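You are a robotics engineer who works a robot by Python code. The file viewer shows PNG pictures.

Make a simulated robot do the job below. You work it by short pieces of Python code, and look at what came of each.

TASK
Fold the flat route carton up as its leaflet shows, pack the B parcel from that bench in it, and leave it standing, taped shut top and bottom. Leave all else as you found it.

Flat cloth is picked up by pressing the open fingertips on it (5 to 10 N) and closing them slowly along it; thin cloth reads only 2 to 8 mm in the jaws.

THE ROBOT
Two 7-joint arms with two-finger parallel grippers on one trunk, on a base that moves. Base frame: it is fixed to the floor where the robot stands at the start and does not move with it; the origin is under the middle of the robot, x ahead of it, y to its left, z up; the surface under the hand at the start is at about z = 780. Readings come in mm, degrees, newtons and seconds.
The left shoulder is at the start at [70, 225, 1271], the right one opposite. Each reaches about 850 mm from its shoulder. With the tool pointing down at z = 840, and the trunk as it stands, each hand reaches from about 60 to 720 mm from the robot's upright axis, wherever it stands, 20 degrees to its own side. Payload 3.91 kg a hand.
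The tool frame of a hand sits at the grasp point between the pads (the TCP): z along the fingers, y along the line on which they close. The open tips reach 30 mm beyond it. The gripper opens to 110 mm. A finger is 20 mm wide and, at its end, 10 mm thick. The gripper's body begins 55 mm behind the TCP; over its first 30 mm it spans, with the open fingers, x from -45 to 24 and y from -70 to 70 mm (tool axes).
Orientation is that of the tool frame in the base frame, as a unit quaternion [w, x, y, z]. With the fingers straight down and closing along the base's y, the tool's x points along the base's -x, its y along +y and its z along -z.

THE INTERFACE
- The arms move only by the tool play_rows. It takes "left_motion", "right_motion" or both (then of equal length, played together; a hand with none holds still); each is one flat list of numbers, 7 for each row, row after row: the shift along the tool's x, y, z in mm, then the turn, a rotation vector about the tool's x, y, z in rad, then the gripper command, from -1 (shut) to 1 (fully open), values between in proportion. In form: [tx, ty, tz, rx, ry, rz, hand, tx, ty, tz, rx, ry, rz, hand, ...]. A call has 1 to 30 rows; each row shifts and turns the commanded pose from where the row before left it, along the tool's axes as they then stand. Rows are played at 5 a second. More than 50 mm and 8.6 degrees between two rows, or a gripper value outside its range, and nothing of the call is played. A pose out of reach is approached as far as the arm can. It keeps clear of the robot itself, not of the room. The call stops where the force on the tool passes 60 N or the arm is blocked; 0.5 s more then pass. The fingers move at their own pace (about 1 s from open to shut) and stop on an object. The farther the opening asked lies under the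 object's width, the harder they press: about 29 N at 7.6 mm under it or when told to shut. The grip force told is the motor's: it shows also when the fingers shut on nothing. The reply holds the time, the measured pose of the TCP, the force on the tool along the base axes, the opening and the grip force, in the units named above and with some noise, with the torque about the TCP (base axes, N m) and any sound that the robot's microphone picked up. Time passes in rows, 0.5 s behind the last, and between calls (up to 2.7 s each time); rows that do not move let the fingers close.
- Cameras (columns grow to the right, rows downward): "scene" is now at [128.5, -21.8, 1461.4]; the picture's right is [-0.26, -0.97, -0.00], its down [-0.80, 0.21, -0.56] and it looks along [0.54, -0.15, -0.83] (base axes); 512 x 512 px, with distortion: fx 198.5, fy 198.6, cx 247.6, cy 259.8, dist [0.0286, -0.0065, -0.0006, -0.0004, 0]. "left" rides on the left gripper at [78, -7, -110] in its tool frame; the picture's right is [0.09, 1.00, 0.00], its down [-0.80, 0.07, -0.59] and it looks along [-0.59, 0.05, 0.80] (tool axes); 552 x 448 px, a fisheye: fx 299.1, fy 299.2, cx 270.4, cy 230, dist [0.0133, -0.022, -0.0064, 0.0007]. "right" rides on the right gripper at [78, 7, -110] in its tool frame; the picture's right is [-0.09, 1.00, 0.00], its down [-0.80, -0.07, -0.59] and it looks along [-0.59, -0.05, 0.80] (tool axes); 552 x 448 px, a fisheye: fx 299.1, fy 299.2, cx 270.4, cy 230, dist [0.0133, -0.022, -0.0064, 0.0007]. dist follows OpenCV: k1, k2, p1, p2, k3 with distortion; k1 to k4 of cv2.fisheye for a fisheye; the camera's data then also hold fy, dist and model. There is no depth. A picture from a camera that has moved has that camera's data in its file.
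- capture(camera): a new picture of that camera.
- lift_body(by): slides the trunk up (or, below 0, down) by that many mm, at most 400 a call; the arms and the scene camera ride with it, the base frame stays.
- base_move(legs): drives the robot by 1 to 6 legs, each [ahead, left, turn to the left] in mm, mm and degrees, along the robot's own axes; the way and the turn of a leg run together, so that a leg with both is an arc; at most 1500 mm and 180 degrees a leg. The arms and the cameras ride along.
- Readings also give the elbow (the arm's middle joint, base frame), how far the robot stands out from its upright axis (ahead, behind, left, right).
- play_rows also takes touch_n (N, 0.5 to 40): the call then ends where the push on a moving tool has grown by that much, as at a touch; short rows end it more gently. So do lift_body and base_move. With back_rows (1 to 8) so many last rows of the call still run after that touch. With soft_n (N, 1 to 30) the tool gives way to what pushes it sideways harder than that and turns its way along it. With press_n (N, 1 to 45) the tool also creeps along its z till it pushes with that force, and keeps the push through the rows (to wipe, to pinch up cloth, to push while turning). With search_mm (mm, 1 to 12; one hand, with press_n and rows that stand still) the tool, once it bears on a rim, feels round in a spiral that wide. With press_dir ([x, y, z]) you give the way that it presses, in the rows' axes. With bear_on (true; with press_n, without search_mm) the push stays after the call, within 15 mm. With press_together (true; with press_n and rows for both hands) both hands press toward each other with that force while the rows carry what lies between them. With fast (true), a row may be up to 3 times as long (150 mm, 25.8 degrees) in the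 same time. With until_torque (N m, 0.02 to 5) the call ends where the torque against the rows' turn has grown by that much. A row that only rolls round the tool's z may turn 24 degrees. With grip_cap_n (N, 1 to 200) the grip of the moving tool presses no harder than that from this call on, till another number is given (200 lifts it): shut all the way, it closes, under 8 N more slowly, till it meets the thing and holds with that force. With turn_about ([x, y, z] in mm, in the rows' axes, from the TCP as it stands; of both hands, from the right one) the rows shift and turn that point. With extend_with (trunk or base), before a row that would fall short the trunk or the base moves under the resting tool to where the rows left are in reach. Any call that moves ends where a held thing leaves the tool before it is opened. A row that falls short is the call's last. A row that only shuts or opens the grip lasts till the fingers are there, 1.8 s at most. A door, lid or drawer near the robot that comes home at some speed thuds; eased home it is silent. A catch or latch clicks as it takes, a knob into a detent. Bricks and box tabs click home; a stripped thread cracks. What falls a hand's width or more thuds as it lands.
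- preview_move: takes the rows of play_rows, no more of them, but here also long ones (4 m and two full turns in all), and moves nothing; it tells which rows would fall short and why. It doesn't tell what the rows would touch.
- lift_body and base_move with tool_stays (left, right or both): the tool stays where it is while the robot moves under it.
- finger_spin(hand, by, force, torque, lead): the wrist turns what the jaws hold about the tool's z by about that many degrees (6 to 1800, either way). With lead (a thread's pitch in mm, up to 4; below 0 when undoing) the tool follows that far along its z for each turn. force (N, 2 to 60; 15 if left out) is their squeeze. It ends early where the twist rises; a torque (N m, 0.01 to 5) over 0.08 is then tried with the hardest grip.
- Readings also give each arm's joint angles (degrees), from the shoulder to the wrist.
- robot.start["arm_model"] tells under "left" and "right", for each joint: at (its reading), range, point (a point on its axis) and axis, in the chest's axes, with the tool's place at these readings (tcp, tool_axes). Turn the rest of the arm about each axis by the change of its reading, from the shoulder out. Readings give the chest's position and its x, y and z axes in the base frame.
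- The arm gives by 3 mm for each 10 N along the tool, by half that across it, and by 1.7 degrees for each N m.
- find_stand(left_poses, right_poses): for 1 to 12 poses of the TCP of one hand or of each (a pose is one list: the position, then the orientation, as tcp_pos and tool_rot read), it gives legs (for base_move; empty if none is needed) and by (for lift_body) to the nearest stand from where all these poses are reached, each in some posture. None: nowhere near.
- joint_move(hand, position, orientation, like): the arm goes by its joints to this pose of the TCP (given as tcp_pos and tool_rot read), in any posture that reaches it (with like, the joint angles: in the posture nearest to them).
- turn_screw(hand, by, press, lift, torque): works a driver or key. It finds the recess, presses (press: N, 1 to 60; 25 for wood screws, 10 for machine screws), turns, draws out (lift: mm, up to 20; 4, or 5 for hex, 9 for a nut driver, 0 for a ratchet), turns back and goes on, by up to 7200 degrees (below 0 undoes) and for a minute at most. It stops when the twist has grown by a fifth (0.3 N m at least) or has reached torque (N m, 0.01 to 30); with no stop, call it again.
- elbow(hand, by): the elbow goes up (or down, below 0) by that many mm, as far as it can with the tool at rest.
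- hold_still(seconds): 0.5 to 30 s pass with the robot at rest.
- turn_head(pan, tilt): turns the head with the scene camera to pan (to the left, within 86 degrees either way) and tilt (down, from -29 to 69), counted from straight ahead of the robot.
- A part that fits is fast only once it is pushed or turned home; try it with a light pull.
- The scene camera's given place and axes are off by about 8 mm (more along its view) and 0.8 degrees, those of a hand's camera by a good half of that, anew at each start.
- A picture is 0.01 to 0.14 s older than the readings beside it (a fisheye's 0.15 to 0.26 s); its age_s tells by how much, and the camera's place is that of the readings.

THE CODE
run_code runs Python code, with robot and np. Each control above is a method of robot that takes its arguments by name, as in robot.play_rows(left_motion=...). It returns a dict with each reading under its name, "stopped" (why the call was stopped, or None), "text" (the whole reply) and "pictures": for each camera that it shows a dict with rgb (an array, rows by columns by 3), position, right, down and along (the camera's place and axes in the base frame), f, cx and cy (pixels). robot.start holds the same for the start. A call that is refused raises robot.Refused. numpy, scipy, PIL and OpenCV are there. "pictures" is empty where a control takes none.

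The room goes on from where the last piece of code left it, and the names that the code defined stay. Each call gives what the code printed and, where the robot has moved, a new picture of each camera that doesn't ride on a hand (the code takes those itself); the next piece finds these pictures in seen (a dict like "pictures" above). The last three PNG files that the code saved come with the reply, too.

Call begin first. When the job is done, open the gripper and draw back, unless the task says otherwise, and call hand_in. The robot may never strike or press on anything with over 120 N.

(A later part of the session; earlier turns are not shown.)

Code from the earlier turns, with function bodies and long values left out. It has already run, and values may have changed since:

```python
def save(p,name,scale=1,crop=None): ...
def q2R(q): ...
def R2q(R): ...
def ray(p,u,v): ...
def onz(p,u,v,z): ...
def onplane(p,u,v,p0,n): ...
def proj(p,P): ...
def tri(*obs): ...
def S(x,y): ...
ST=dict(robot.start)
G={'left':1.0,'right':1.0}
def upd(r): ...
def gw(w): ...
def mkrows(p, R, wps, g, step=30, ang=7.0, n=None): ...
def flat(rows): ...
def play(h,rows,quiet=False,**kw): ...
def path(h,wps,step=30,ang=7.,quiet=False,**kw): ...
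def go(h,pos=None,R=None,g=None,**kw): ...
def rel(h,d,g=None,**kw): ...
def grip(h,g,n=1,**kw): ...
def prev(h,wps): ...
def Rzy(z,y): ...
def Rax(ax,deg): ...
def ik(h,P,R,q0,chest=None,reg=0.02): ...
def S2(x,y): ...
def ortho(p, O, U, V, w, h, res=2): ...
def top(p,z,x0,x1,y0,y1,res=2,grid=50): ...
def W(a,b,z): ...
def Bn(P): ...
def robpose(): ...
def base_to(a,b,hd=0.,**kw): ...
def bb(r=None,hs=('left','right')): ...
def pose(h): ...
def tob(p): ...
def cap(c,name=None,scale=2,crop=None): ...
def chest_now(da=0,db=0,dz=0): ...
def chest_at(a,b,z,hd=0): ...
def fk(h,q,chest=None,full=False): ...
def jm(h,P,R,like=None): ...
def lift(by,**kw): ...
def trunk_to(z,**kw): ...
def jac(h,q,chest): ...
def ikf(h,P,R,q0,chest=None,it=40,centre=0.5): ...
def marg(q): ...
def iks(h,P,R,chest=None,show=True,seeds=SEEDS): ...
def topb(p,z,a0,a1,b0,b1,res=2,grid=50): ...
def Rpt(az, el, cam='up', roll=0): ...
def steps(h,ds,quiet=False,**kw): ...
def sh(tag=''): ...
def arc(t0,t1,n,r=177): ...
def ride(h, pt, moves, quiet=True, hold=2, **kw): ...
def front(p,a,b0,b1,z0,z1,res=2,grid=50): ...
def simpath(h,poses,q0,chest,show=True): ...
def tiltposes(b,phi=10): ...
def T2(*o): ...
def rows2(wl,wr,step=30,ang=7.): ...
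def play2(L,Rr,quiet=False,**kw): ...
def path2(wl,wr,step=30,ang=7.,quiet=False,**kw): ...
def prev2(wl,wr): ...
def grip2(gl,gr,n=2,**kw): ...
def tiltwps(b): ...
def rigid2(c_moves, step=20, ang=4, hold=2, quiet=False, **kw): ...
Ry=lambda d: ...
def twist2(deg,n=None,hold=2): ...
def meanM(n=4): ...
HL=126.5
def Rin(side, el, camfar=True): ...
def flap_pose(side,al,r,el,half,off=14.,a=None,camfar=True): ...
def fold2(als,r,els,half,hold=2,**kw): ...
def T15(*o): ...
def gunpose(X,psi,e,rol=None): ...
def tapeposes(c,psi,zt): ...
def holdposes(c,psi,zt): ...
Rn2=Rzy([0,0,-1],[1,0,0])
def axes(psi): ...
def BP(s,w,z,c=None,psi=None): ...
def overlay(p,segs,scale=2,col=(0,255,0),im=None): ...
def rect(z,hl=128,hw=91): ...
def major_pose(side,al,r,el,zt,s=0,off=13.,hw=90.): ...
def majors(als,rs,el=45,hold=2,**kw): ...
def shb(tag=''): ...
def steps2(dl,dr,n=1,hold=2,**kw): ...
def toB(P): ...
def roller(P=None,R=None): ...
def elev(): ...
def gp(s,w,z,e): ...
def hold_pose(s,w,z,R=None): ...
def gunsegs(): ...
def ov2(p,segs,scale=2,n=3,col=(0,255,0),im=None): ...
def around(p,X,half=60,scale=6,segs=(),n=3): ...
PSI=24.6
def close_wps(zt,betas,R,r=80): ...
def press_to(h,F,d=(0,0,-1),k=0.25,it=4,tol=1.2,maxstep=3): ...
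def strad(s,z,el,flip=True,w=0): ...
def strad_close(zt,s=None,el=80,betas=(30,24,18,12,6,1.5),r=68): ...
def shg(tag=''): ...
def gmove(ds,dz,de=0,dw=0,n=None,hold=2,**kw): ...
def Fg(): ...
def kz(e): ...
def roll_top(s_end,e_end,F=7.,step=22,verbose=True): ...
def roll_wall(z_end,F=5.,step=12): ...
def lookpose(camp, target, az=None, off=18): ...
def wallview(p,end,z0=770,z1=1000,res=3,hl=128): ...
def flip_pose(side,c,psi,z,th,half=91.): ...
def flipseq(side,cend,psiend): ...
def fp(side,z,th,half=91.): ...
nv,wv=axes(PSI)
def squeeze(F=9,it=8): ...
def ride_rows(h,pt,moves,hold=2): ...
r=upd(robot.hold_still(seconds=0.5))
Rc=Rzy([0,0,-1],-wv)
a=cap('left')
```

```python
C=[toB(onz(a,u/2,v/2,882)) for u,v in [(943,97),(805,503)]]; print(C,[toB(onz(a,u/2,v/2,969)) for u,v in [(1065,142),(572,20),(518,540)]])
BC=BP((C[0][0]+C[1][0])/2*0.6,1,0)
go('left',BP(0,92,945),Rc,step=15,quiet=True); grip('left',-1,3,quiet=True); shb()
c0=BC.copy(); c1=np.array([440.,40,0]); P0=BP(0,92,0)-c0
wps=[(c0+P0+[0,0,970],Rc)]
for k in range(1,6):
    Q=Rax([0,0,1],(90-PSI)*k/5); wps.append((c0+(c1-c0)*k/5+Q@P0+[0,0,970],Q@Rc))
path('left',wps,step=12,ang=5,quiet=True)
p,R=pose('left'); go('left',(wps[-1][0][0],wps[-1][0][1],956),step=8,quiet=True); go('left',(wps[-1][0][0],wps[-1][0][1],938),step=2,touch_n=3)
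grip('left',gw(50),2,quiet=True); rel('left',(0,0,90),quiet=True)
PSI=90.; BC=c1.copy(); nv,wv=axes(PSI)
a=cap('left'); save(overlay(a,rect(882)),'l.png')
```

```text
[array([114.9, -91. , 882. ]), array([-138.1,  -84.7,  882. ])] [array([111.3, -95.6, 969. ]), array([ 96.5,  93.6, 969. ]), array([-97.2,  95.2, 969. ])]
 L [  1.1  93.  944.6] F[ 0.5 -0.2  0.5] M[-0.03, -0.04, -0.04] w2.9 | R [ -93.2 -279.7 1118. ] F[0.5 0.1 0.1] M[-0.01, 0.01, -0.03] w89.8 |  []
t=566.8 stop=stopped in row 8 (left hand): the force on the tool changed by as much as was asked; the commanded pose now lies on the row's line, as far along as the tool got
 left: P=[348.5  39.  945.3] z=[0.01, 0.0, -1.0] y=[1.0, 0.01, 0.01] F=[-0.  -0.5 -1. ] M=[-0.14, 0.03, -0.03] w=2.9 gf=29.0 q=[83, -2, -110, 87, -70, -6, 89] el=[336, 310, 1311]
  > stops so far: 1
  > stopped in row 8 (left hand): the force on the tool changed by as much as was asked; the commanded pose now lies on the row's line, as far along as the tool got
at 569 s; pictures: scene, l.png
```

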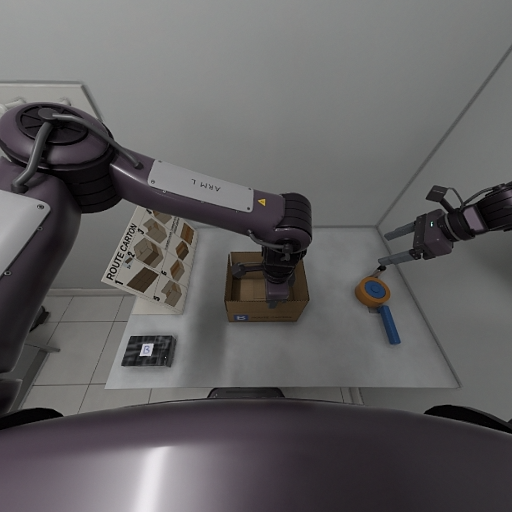

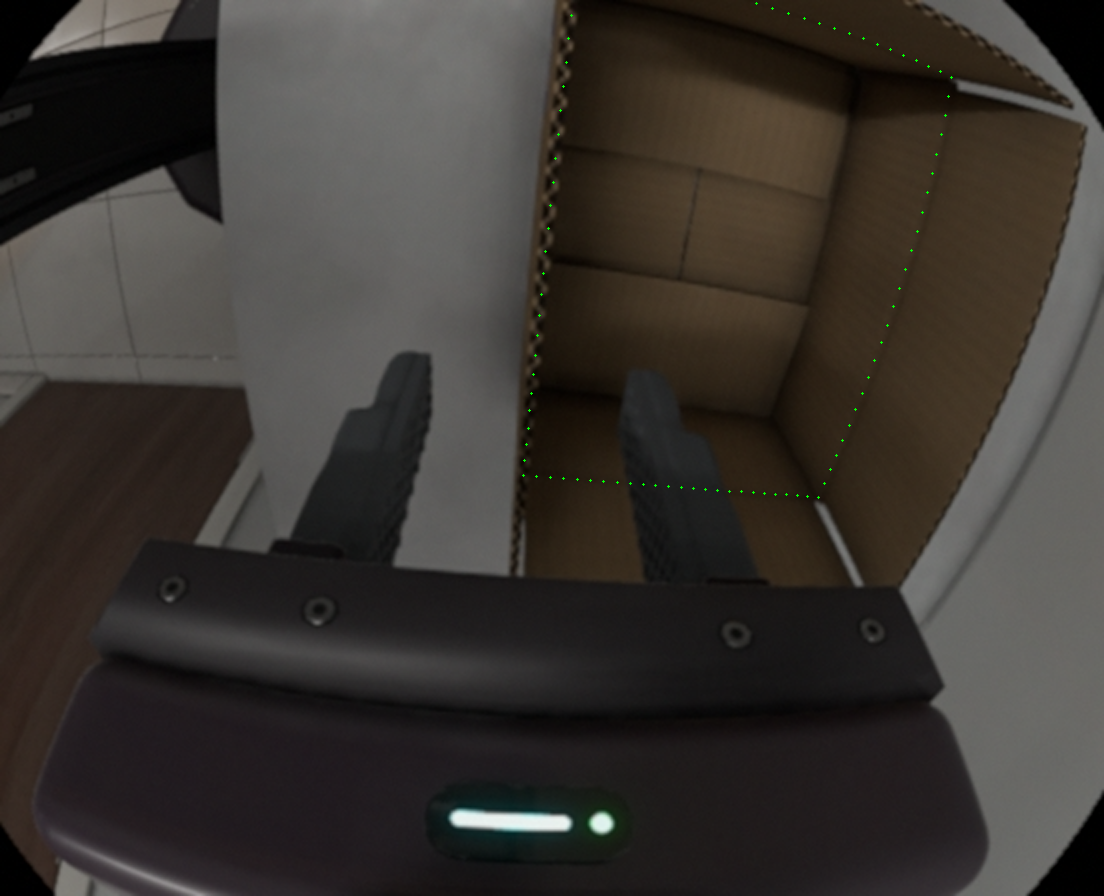

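```python
BC=np.array([440.,37,0])
Rq=Rpt(-90,78)
wp=[((350,150,1060),Rpt(0,90),1.0),((290,330,1000),Rpt(-70,85)),((245,432,900),Rq)]
r=prev('left',wp+[((245,432,822),Rq)])
if 'every row' in r['text']:
    path('left',wp); a=cap('left','l.png',2); save(top(a,826,150,340,320,540,4,20),'a.png')
```

```text
every row is in reach
t=576.0 stop=None
 left: P=[245.2 431.6 899.7] z=[-0.0, -0.21, -0.98] y=[-1.0, -0.01, 0.0] F=[-1.1  0.1 -0.2] M=[0.01, -0.01, 0.01] w=109.8 gf=0.1 q=[92, 87, -137, 120, -44, -10, -155] el=[72, 638, 1334]
  > stops so far: 1
at 576 s; pictures: scene, l.png, a.png
```

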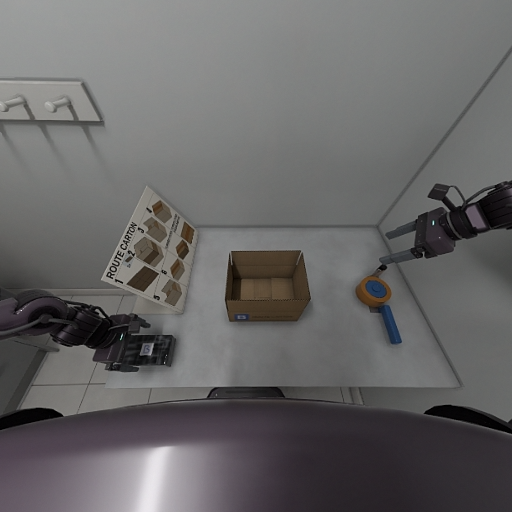

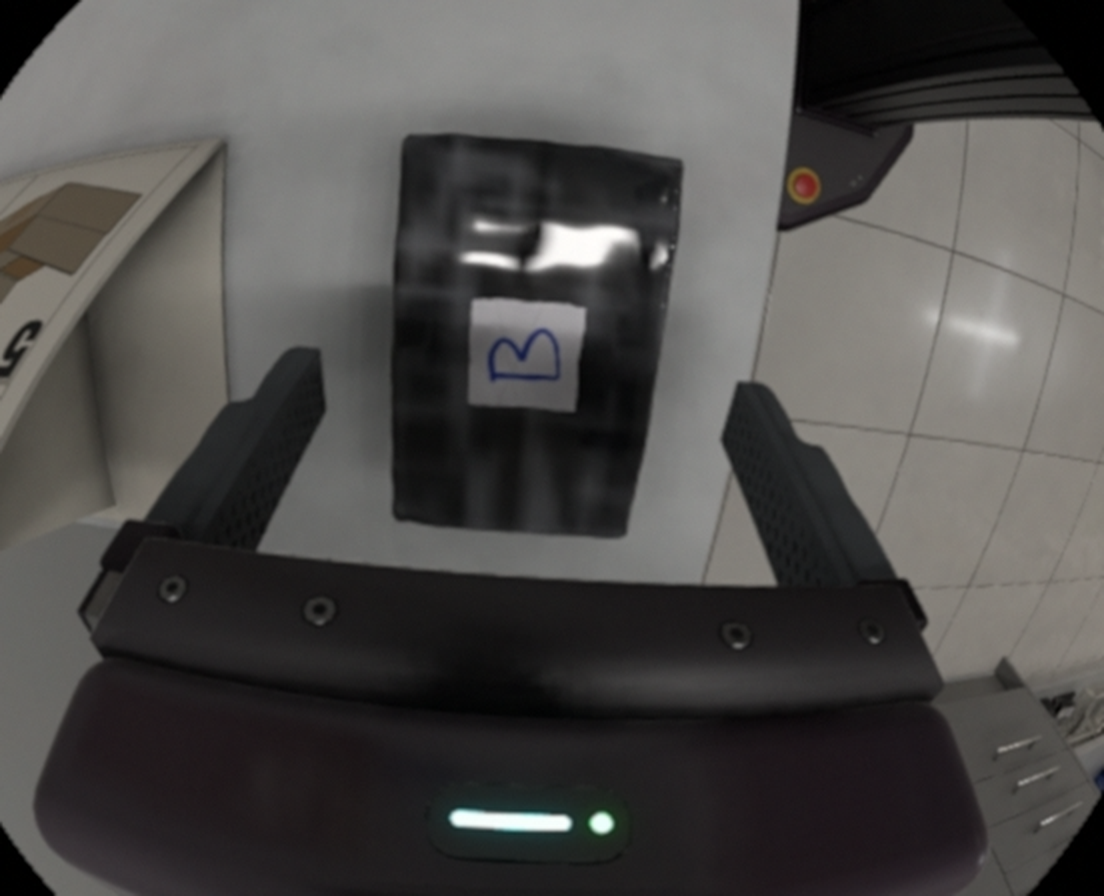

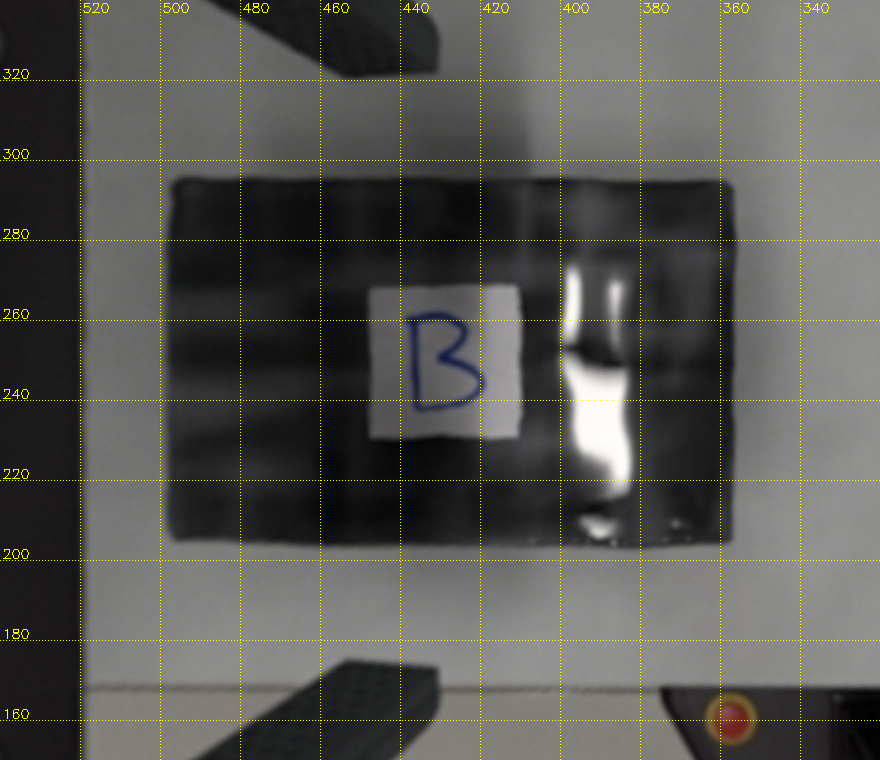

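```python
go('left',(245.5,431,822),Rq,step=8,touch_n=6,quiet=True); grip('left',-1,3)
Rq2=Rpt(0,78)
path('left',[((245.5,431,900),Rq),((290,320,1045),Rpt(-70,78)),((380,130,1045),Rpt(-20,78)),((437,37,1045),Rq2)],step=20,ang=5)
a=cap('left'); s=cap('scene'); save(overlay(a,rect(882)+rect(969)),'l.png'); save(overlay(s,rect(882),4)[850:1450,800:1400],'s.png')
```

```text
t=580.9 stop=None
 left: P=[244.5 431.2 821.2] z=[0.0, -0.21, -0.98] y=[-1.0, 0.0, -0.0] F=[-1.   0.2 -0.3] M=[-0.13, -0.06, 0.0] w=91.8 gf=29.1 q=[69, 76, -127, 109, -30, -10, -157] el=[122, 622, 1305]
  > left_mean force: [0.32, 0.28, 0.21]
  > right_mean force: [-0.06, -0.17, -0.08]
  > stops so far: 1
t=588.3 stop=None
 left: P=[ 436.2   36.8 1046.2] z=[0.21, 0.0, -0.98] y=[-0.0, -1.0, -0.01] F=[ 0.3  0.3 -3.6] M=[0.02, -0.01, -0.01] w=91.8 gf=29.0 q=[98, -1, -107, 87, -73, -3, -2] el=[341, 313, 1386]
  > stops so far: 1
at 588 s; pictures: scene, l.png, s.png
```

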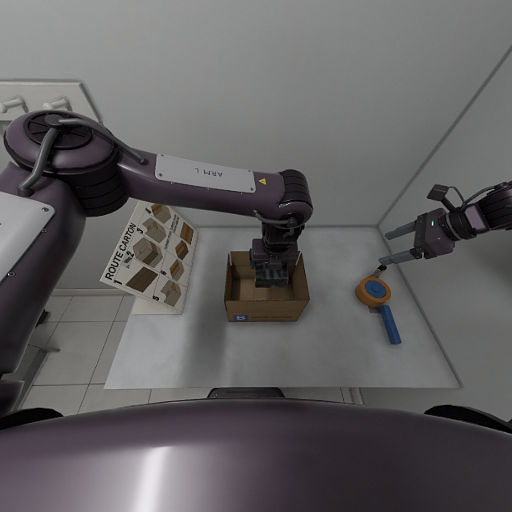

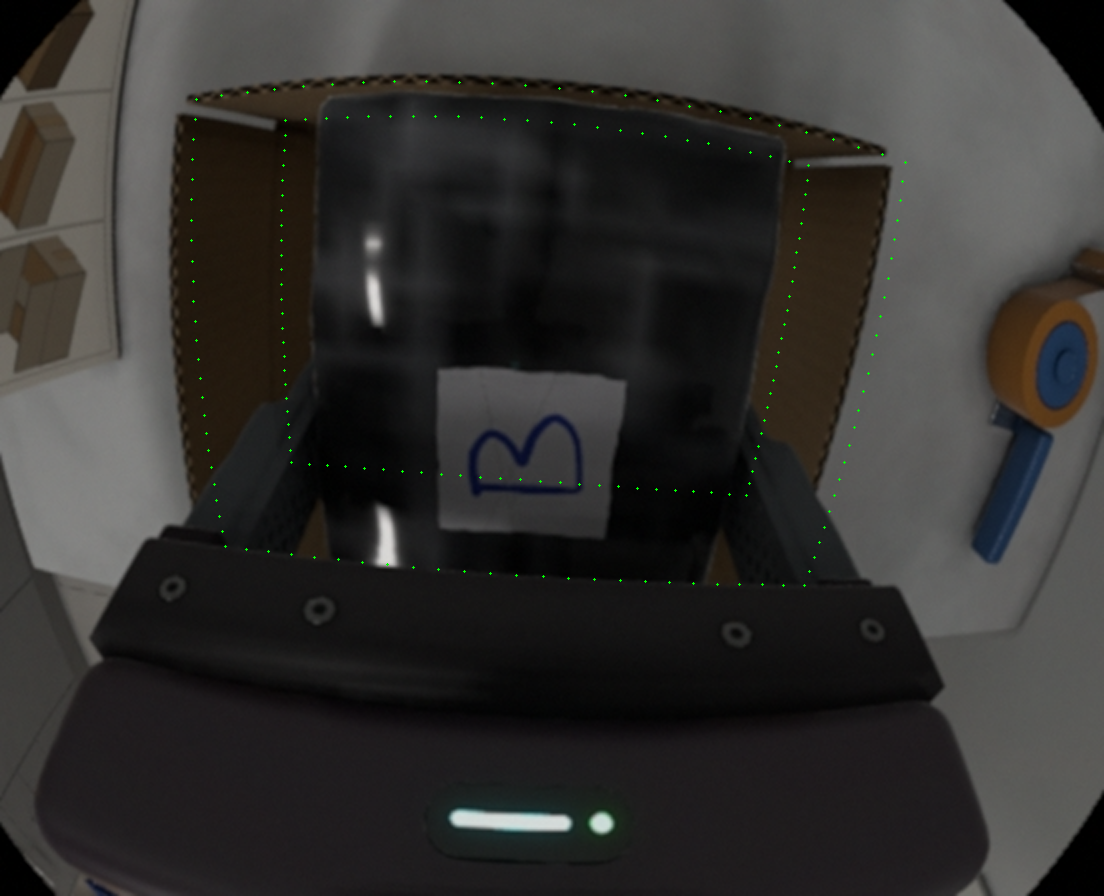

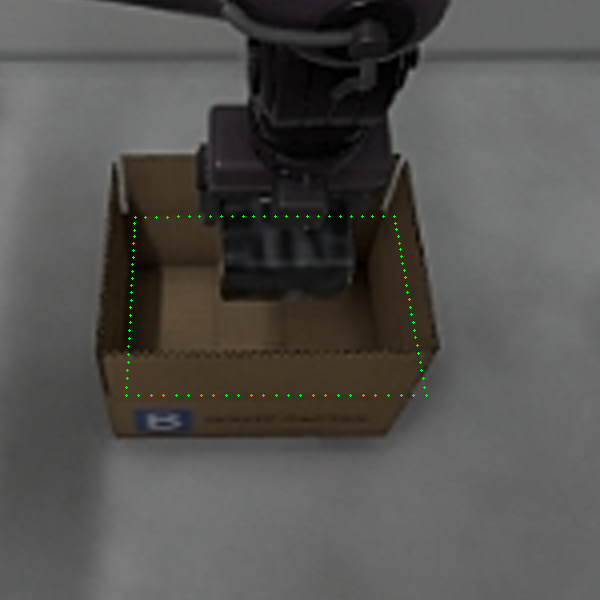

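```python
go('left',(436,40,850),Rq2,step=5,touch_n=4)
if not ST['stopped']: go('left',(436,40,815),Rq2,step=2,touch_n=4)
r=upd(robot.hold_still(seconds=0.5)); print(Bn(r['left_mean force']))
a=cap('left','l.png',1.5)
```

```text
t=598.0 stop=None
 left: P=[437.4  41.2 851. ] z=[0.21, -0.0, -0.98] y=[-0.0, -1.0, 0.0] F=[-0.9  0.  -4. ] M=[0.05, 0.04, 0.0] w=91.8 gf=28.9 q=[75, -7, -121, 65, -55, -14, -14] el=[328, 282, 1265]
  > stops so far: 1
t=601.3 stop=stopped in row 14 (left hand): the force on the tool changed by as much as was asked; the commanded pose now lies on the row's line, as far along as the tool got
 left: P=[437.5  40.  829.4] z=[0.21, -0.0, -0.98] y=[-0.0, -1.0, 0.0] F=[-0.3 -0.2 -1.9] M=[0.07, 0.07, 0.01] w=91.8 gf=28.7 q=[72, -9, -122, 61, -53, -14, -16] el=[318, 273, 1251]
  > stops so far: 1
  > stopped in row 14 (left hand): the force on the tool changed by as much as was asked; the commanded pose now lies on the row's line, as far along as the tool got
[-0.5  0.3 -2.2]
at 602 s; pictures: scene, l.png
```

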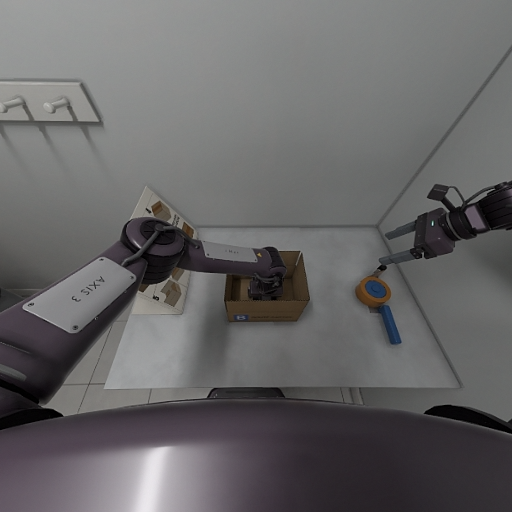

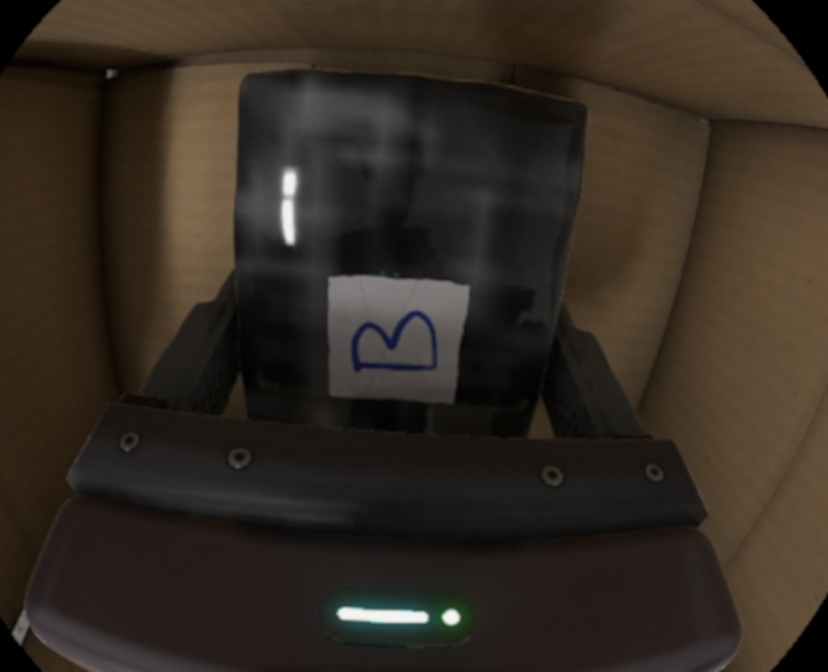

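```python
steps('left',[(0,0,-1)]*2+[(0,0,0)]*2,True); print(Bn(ST['left_mean force']))
grip('left',1,2,quiet=True)
go('left',(437,40,1050),Rq2,step=12,quiet=True)
a=cap('left','l.png',2)
```

```text
[0.5 0.  1.5]
at 609 s; pictures: scene, l.png
```

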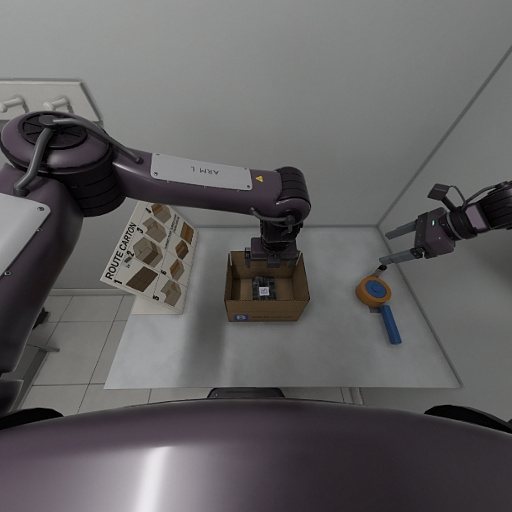

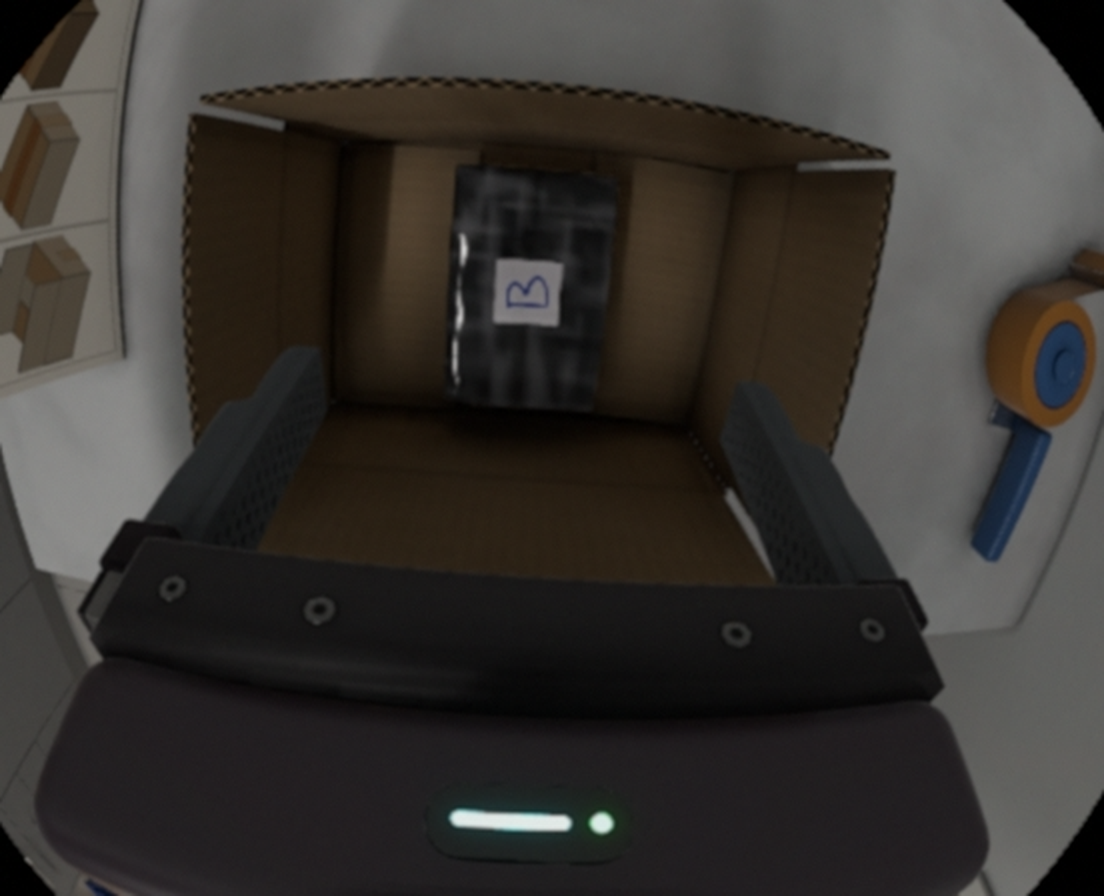

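```python
ca,cb,zc=440.,38.,882.
wl=[((440,210,1060),Rin(1,60),-1),flap_pose(1,-22,72,50,HL)]
wr=[((440,-170,1060),Rin(-1,60),-1),flap_pose(-1,-22,72,50,HL)]
fl=[flap_pose(1,al,60,el,HL) for al,el in((30,50),(60,50),(90,52),(134,64))]
fr=[flap_pose(-1,al,60,el,HL) for al,el in((30,50),(60,50),(90,52),(134,64))]
prev2(wl+fl,wr+fr)
path2(wl,wr,step=20)
a=cap('left');b=cap('right'); BC=np.array([ca,cb,0]); segs=rect(zc)
save(overlay(a,segs),'l.png');save(overlay(b,segs),'r.png')
```

```text
every row is in reach
t=612.4 stop=None
 left: P=[437.9 219.  957.3] z=[-0.01, -0.65, -0.76] y=[-0.0, -0.76, 0.65] F=[-1.2  0.8 -0.2] M=[0.0, 0.03, 0.01] w=0.0 gf=21.2 q=[79, 51, -110, 97, -34, 19, -43] el=[242, 559, 1302]
 right: P=[ 440.8 -141.3  961.2] z=[-0.0, 0.65, -0.76] y=[-0.0, -0.76, -0.65] F=[0.6 0.7 0.1] M=[0.0, -0.01, 0.0] w=0.0 gf=21.3 q=[81, 64, -111, 89, -42, 32, -60] el=[187, -374, 1318]
  > stops so far: 1
at 612 s; pictures: scene, l.png, r.png
```

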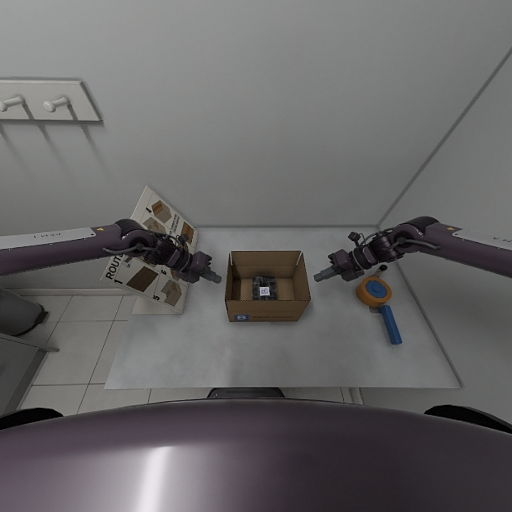

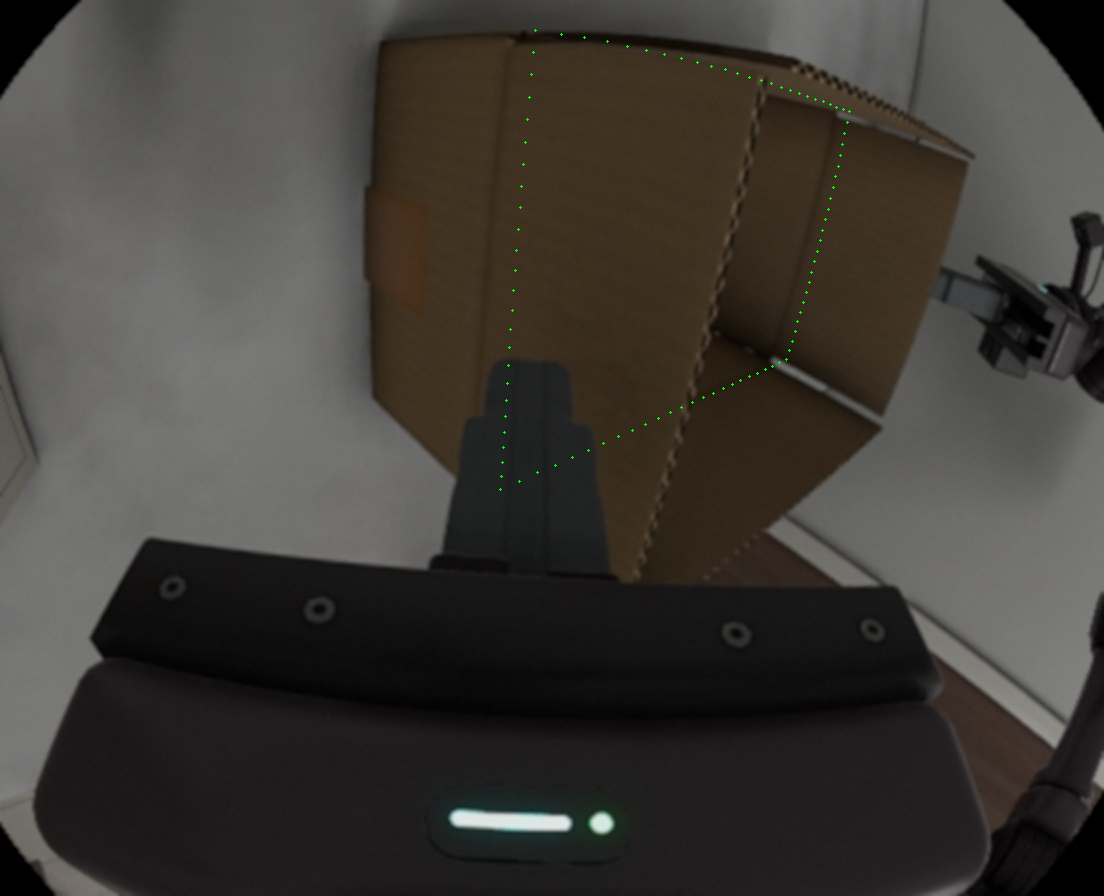

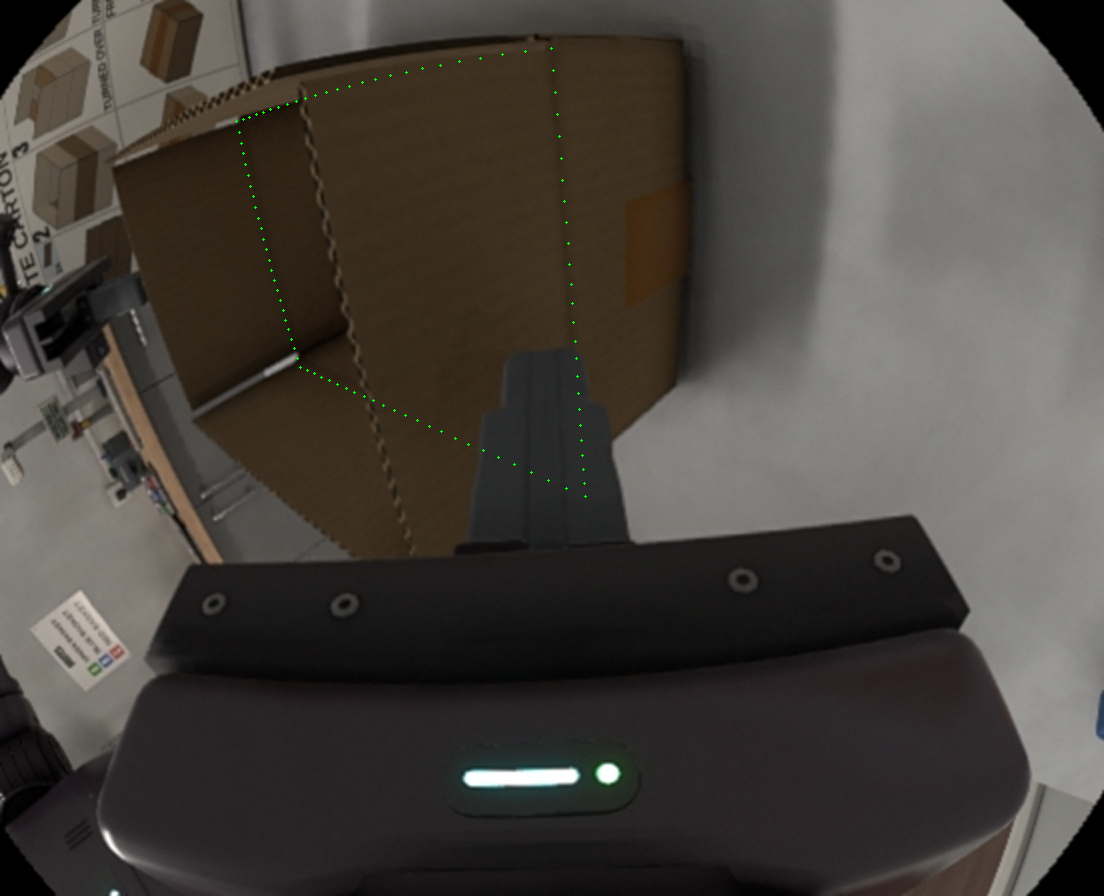

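```python
X1=T2((a,514,37),(b,237,122)); X2=T2((a,838,115),(b,553,38)); T2((a,764,78),(b,113,166)); T2((a,969,163),(b,301,84))
cb=(X1[1]+X2[1])/2-1; zc=(X1[2]+X2[2])/2+3; print(cb,zc)
def fold3(als,rs,els,hold=2):
    wl=[flap_pose(1,al,r,el,HL) for al,r,el in zip(als,rs,els)]; wr=[flap_pose(-1,al,r,el,HL) for al,r,el in zip(als,rs,els)]
    L,Rr=rows2(wl,wr,step=12)
    return play2(L+[[0,0,0,0,0,0,G['left']]]*hold,Rr+[[0,0,0,0,0,0,G['right']]]*hold,True)
fold3([-12,-5,2,9,16,23,30],[73,72,71,69,67,65,63],[50]*7); sh('30')
fold3([37,44,51,58,65,72,80,90],[62,61,60,60,59,59,58,58],[50,50,50,50,50,51,52,54]); sh('90')
a=cap('left','l.png',1.5); b=cap('right','r.png',1.5)
```

```text
[528.9 171.5 879.2] [1.0, 1.0]
[530.3 -87.6 876.9] [4.1, 4.1]
[526.4 170.3 966.5] [3.2, 3.2]
[526.8 -85.8 967.6] [2.3, 2.3]
40.95152565447399 881.0408850278429
30 L [441.  162.8 963.5] [-2.1  3.   3.3] | R [440.7 -80.2 962.1] [ 1.3 -2.1  5.4] None
90 L [439.2 122.7 912.4] [-0.8  2.   2.9] | R [440.6 -43.5 910.9] [ 2.3 -3.1  3.6] None
at 617 s; pictures: scene, l.png, r.png
```

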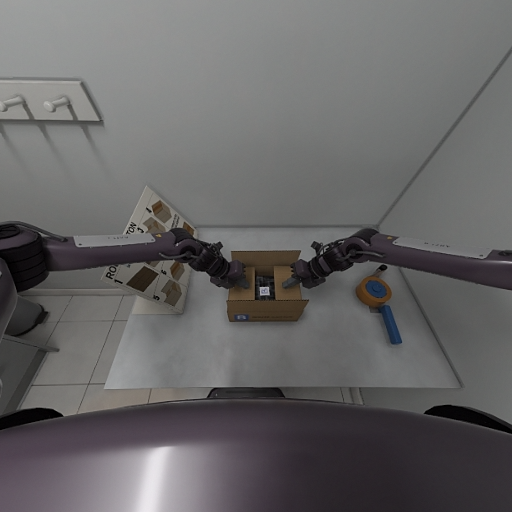

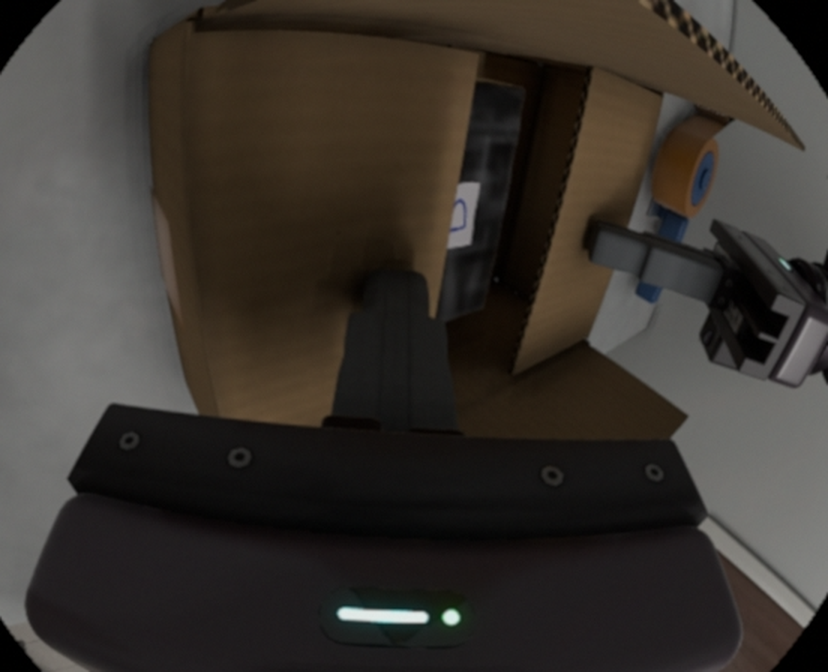

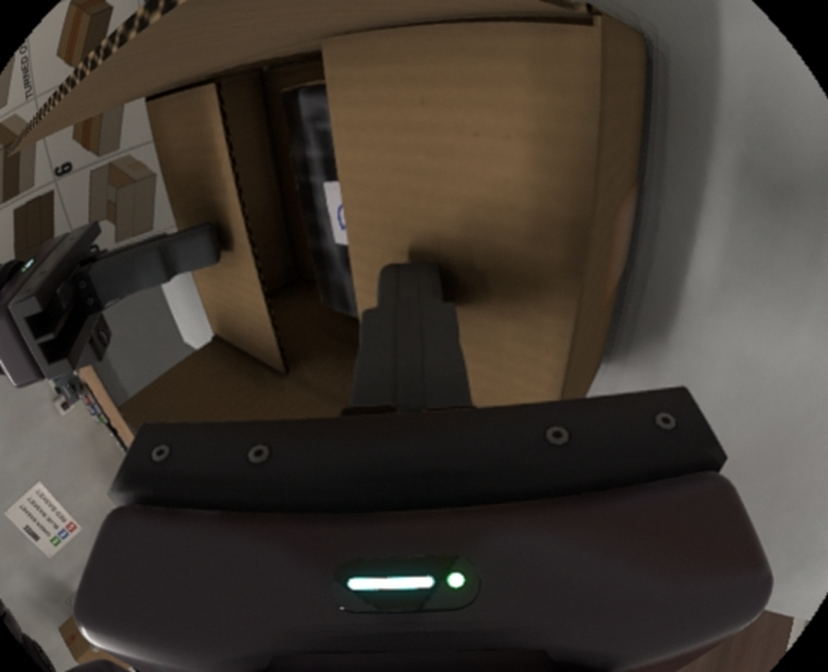

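```python
X1=T15((a,193,27),(b,148,98)); X2=T15((a,661,95),(b,601,17)); cb=(X1[1]+X2[1])/2; print(cb)
for als,els in (([98,105],[55,56]),([110,114],[57,58]),([118,122],[59,60]),([126,130],[62,64])):
    fold3(als,[58,58],els); sh(str(als[-1]))
    if max(ST['left_mean force'][2],ST['right_mean force'][2])>9: break
a=cap('left','l.png',1.5)
fold3([115,100,80,55],[58]*4,[62,60,60,60]); sh('rel')
a=cap('left'); b=cap('right'); save(np.hstack([a['rgb'],b['rgb']]),'c.png',1.5)
```

```text
[528.1 170.8 875.1] [1.3, 1.3]
[529.4 -86.8 875.7] [1.8, 1.8]
42.01343747748256
105 L [439.6 120.9 896.3] [0.6 1.5 3. ] | R [438.6 -35.5 898.8] [ 1.4 -2.3  4.3] None
114 L [440.6 120.8 889.5] [0.3 1.2 4.1] | R [439.2 -36.5 889.1] [-1.4 -1.1  4.7] None
122 L [440.7 121.8 885.3] [ 1.2 -0.1  8.9] | R [440.5 -36.5 886.7] [-4.   0.8 18.1] None
rel L [440.2 141.3 939.1] [-0.1  0.7 -0.2] | R [441.1 -58.3 936.6] [-0.9 -0.5 -0.6] None
at 622 s; pictures: scene, l.png, c.png
```

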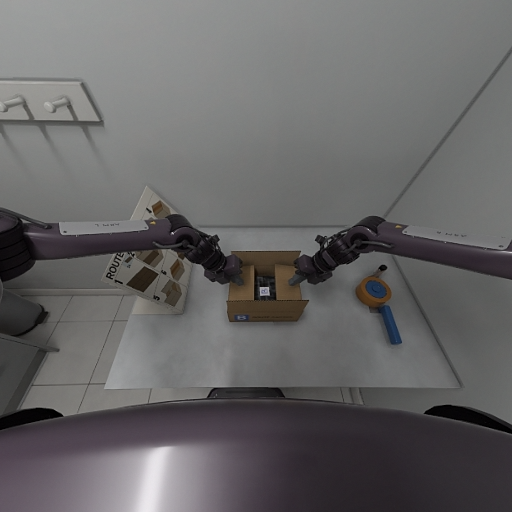

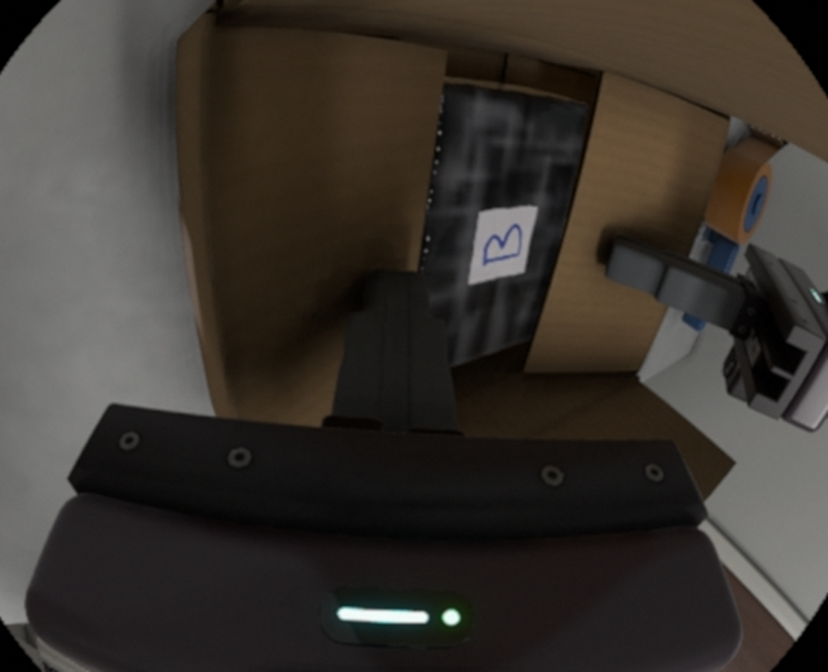

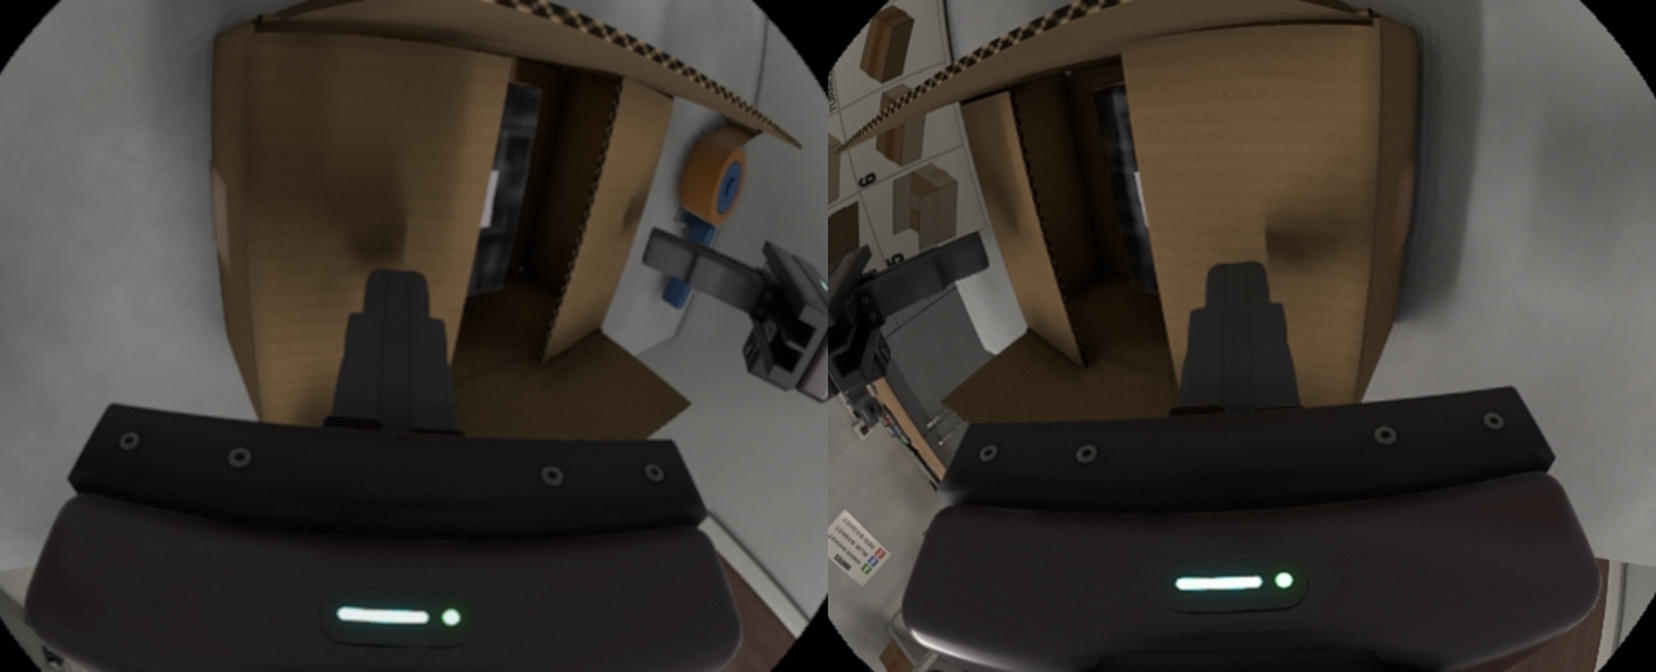

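```python
T15((a,513,59),(b,1009-828,92)); T15((a,622,77),(b,1121-828,51))
for i in range(3):
    fold3([80,100,110,114],[58]*4,[56,56,57,58]); r=upd(robot.hold_still(seconds=5)); print(Bn(r['left_mean force']),Bn(r['right_mean force']))
    fold3([100,80,62],[58]*3,[58,58,60])
a=cap('left'); b=cap('right'); save(np.hstack([a['rgb'],b['rgb']]),'c.png',1.5)
```

```text
[523.3  78.6 895. ] [0.1, 0.1]
[528.1   3.  892.9] [0.4, 0.4]
[ 0.2 -1.   2.2] [-0.2 -1.   3.2]
[ 0.3 -1.   2. ] [-0.3 -1.1  2.9]
[0.2 0.6 2.4] [-0.  -0.9  2.6]
at 648 s; pictures: scene, c.png
```

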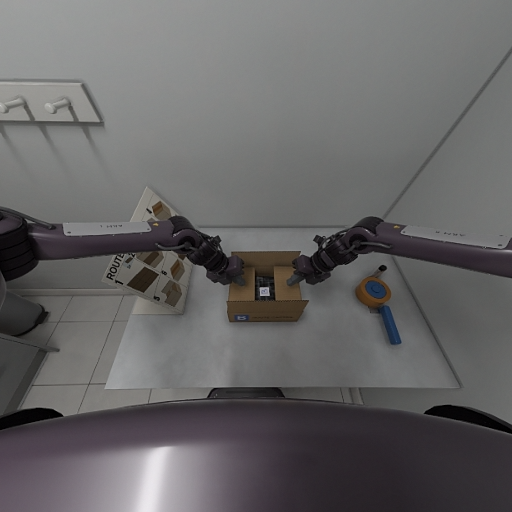

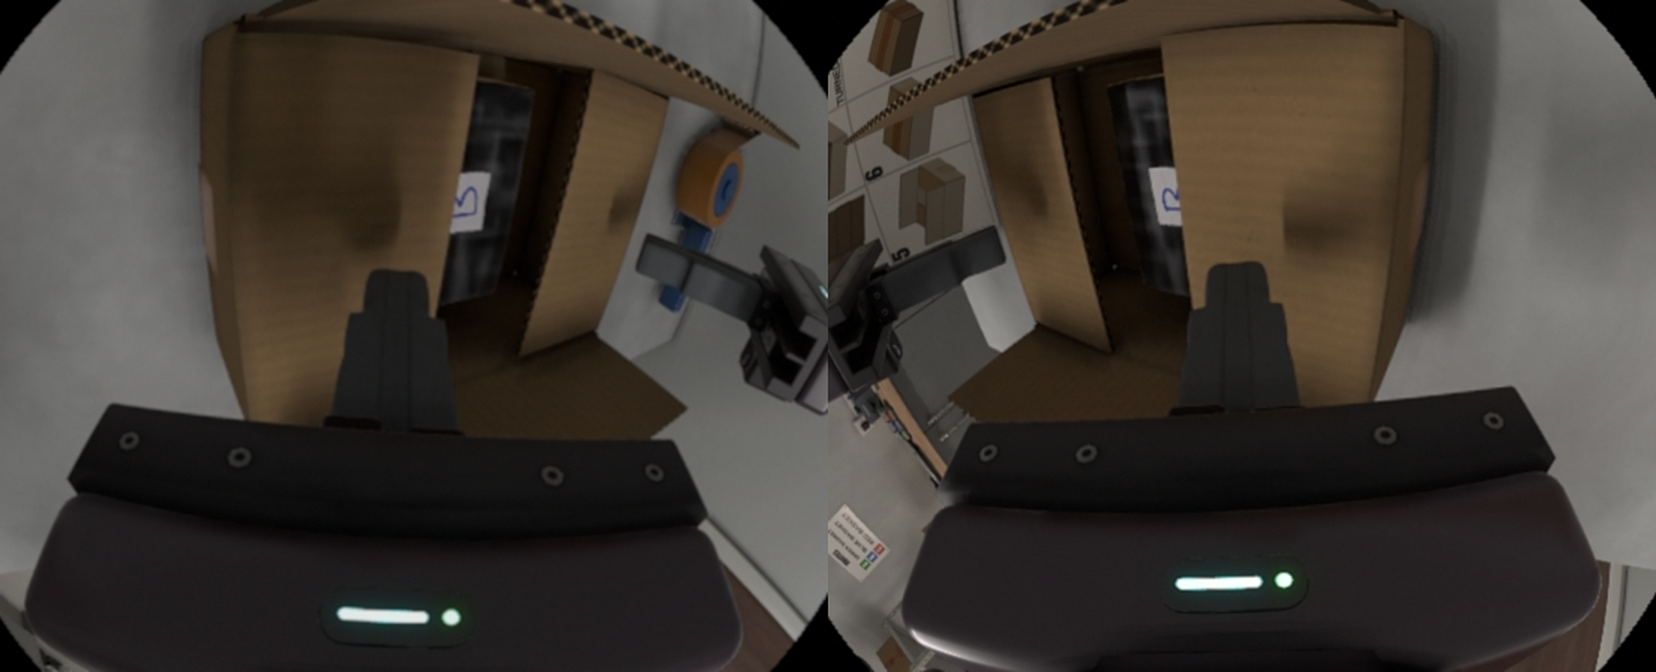

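```python
T15((a,477,55),(b,1053-828,77)); T15((a,593,70),(b,1160-828,36)); X1=T15((a,237,31),(b,973-828,97)); X2=T15((a,667,99),(b,1401-828,24))
path2([((440,190,1030),None)],[((440,-120,1030),None)],quiet=True)
go('right',(450,-270,1080),Rpt(80,60,roll=90),g=gw(80),quiet=True)
path('left',[((380,80,1080),Rn2,gw(50)),((348,42,1035),Rn2)]); bb(hs=('right',))
a=cap('left'); save(top(a,968,300,600,-120,220,3,20),'a.png')
```

```text
[524.6  76.7 880.6] [0.4, 0.4]
[531.3   4.4 882.6] [0.1, 0.1]
[528.5 168.9 877.2] [0.1, 0.1]
[530.1 -86.7 877.5] [0.2, 0.2]
t=655.5 stop=None
 left: P=[ 346.4   42.6 1033.7] z=[0.0, 0.0, -1.0] y=[1.0, -0.0, 0.0] F=[-0.5  0.7  0.5] M=[-0.01, -0.03, -0.01] w=50.3 gf=0.0 q=[100, 0, -109, 98, -70, 7, 98] el=[334, 319, 1392]
  > stops so far: 1
t=655.5 stop=None
 right: P=[ 450.9 -271.1 1079.7] z=[0.09, 0.49, -0.87] y=[-0.15, -0.85, -0.5] F=[ 0.6  0.  -0.1] M=[0.03, -0.04, -0.01] w=79.8 gf=0.1 q=[100, 76, -109, 88, -69, 30, -64] el=[133, -400, 1361]
  > stops so far: 1
at 656 s; pictures: scene, a.png
```

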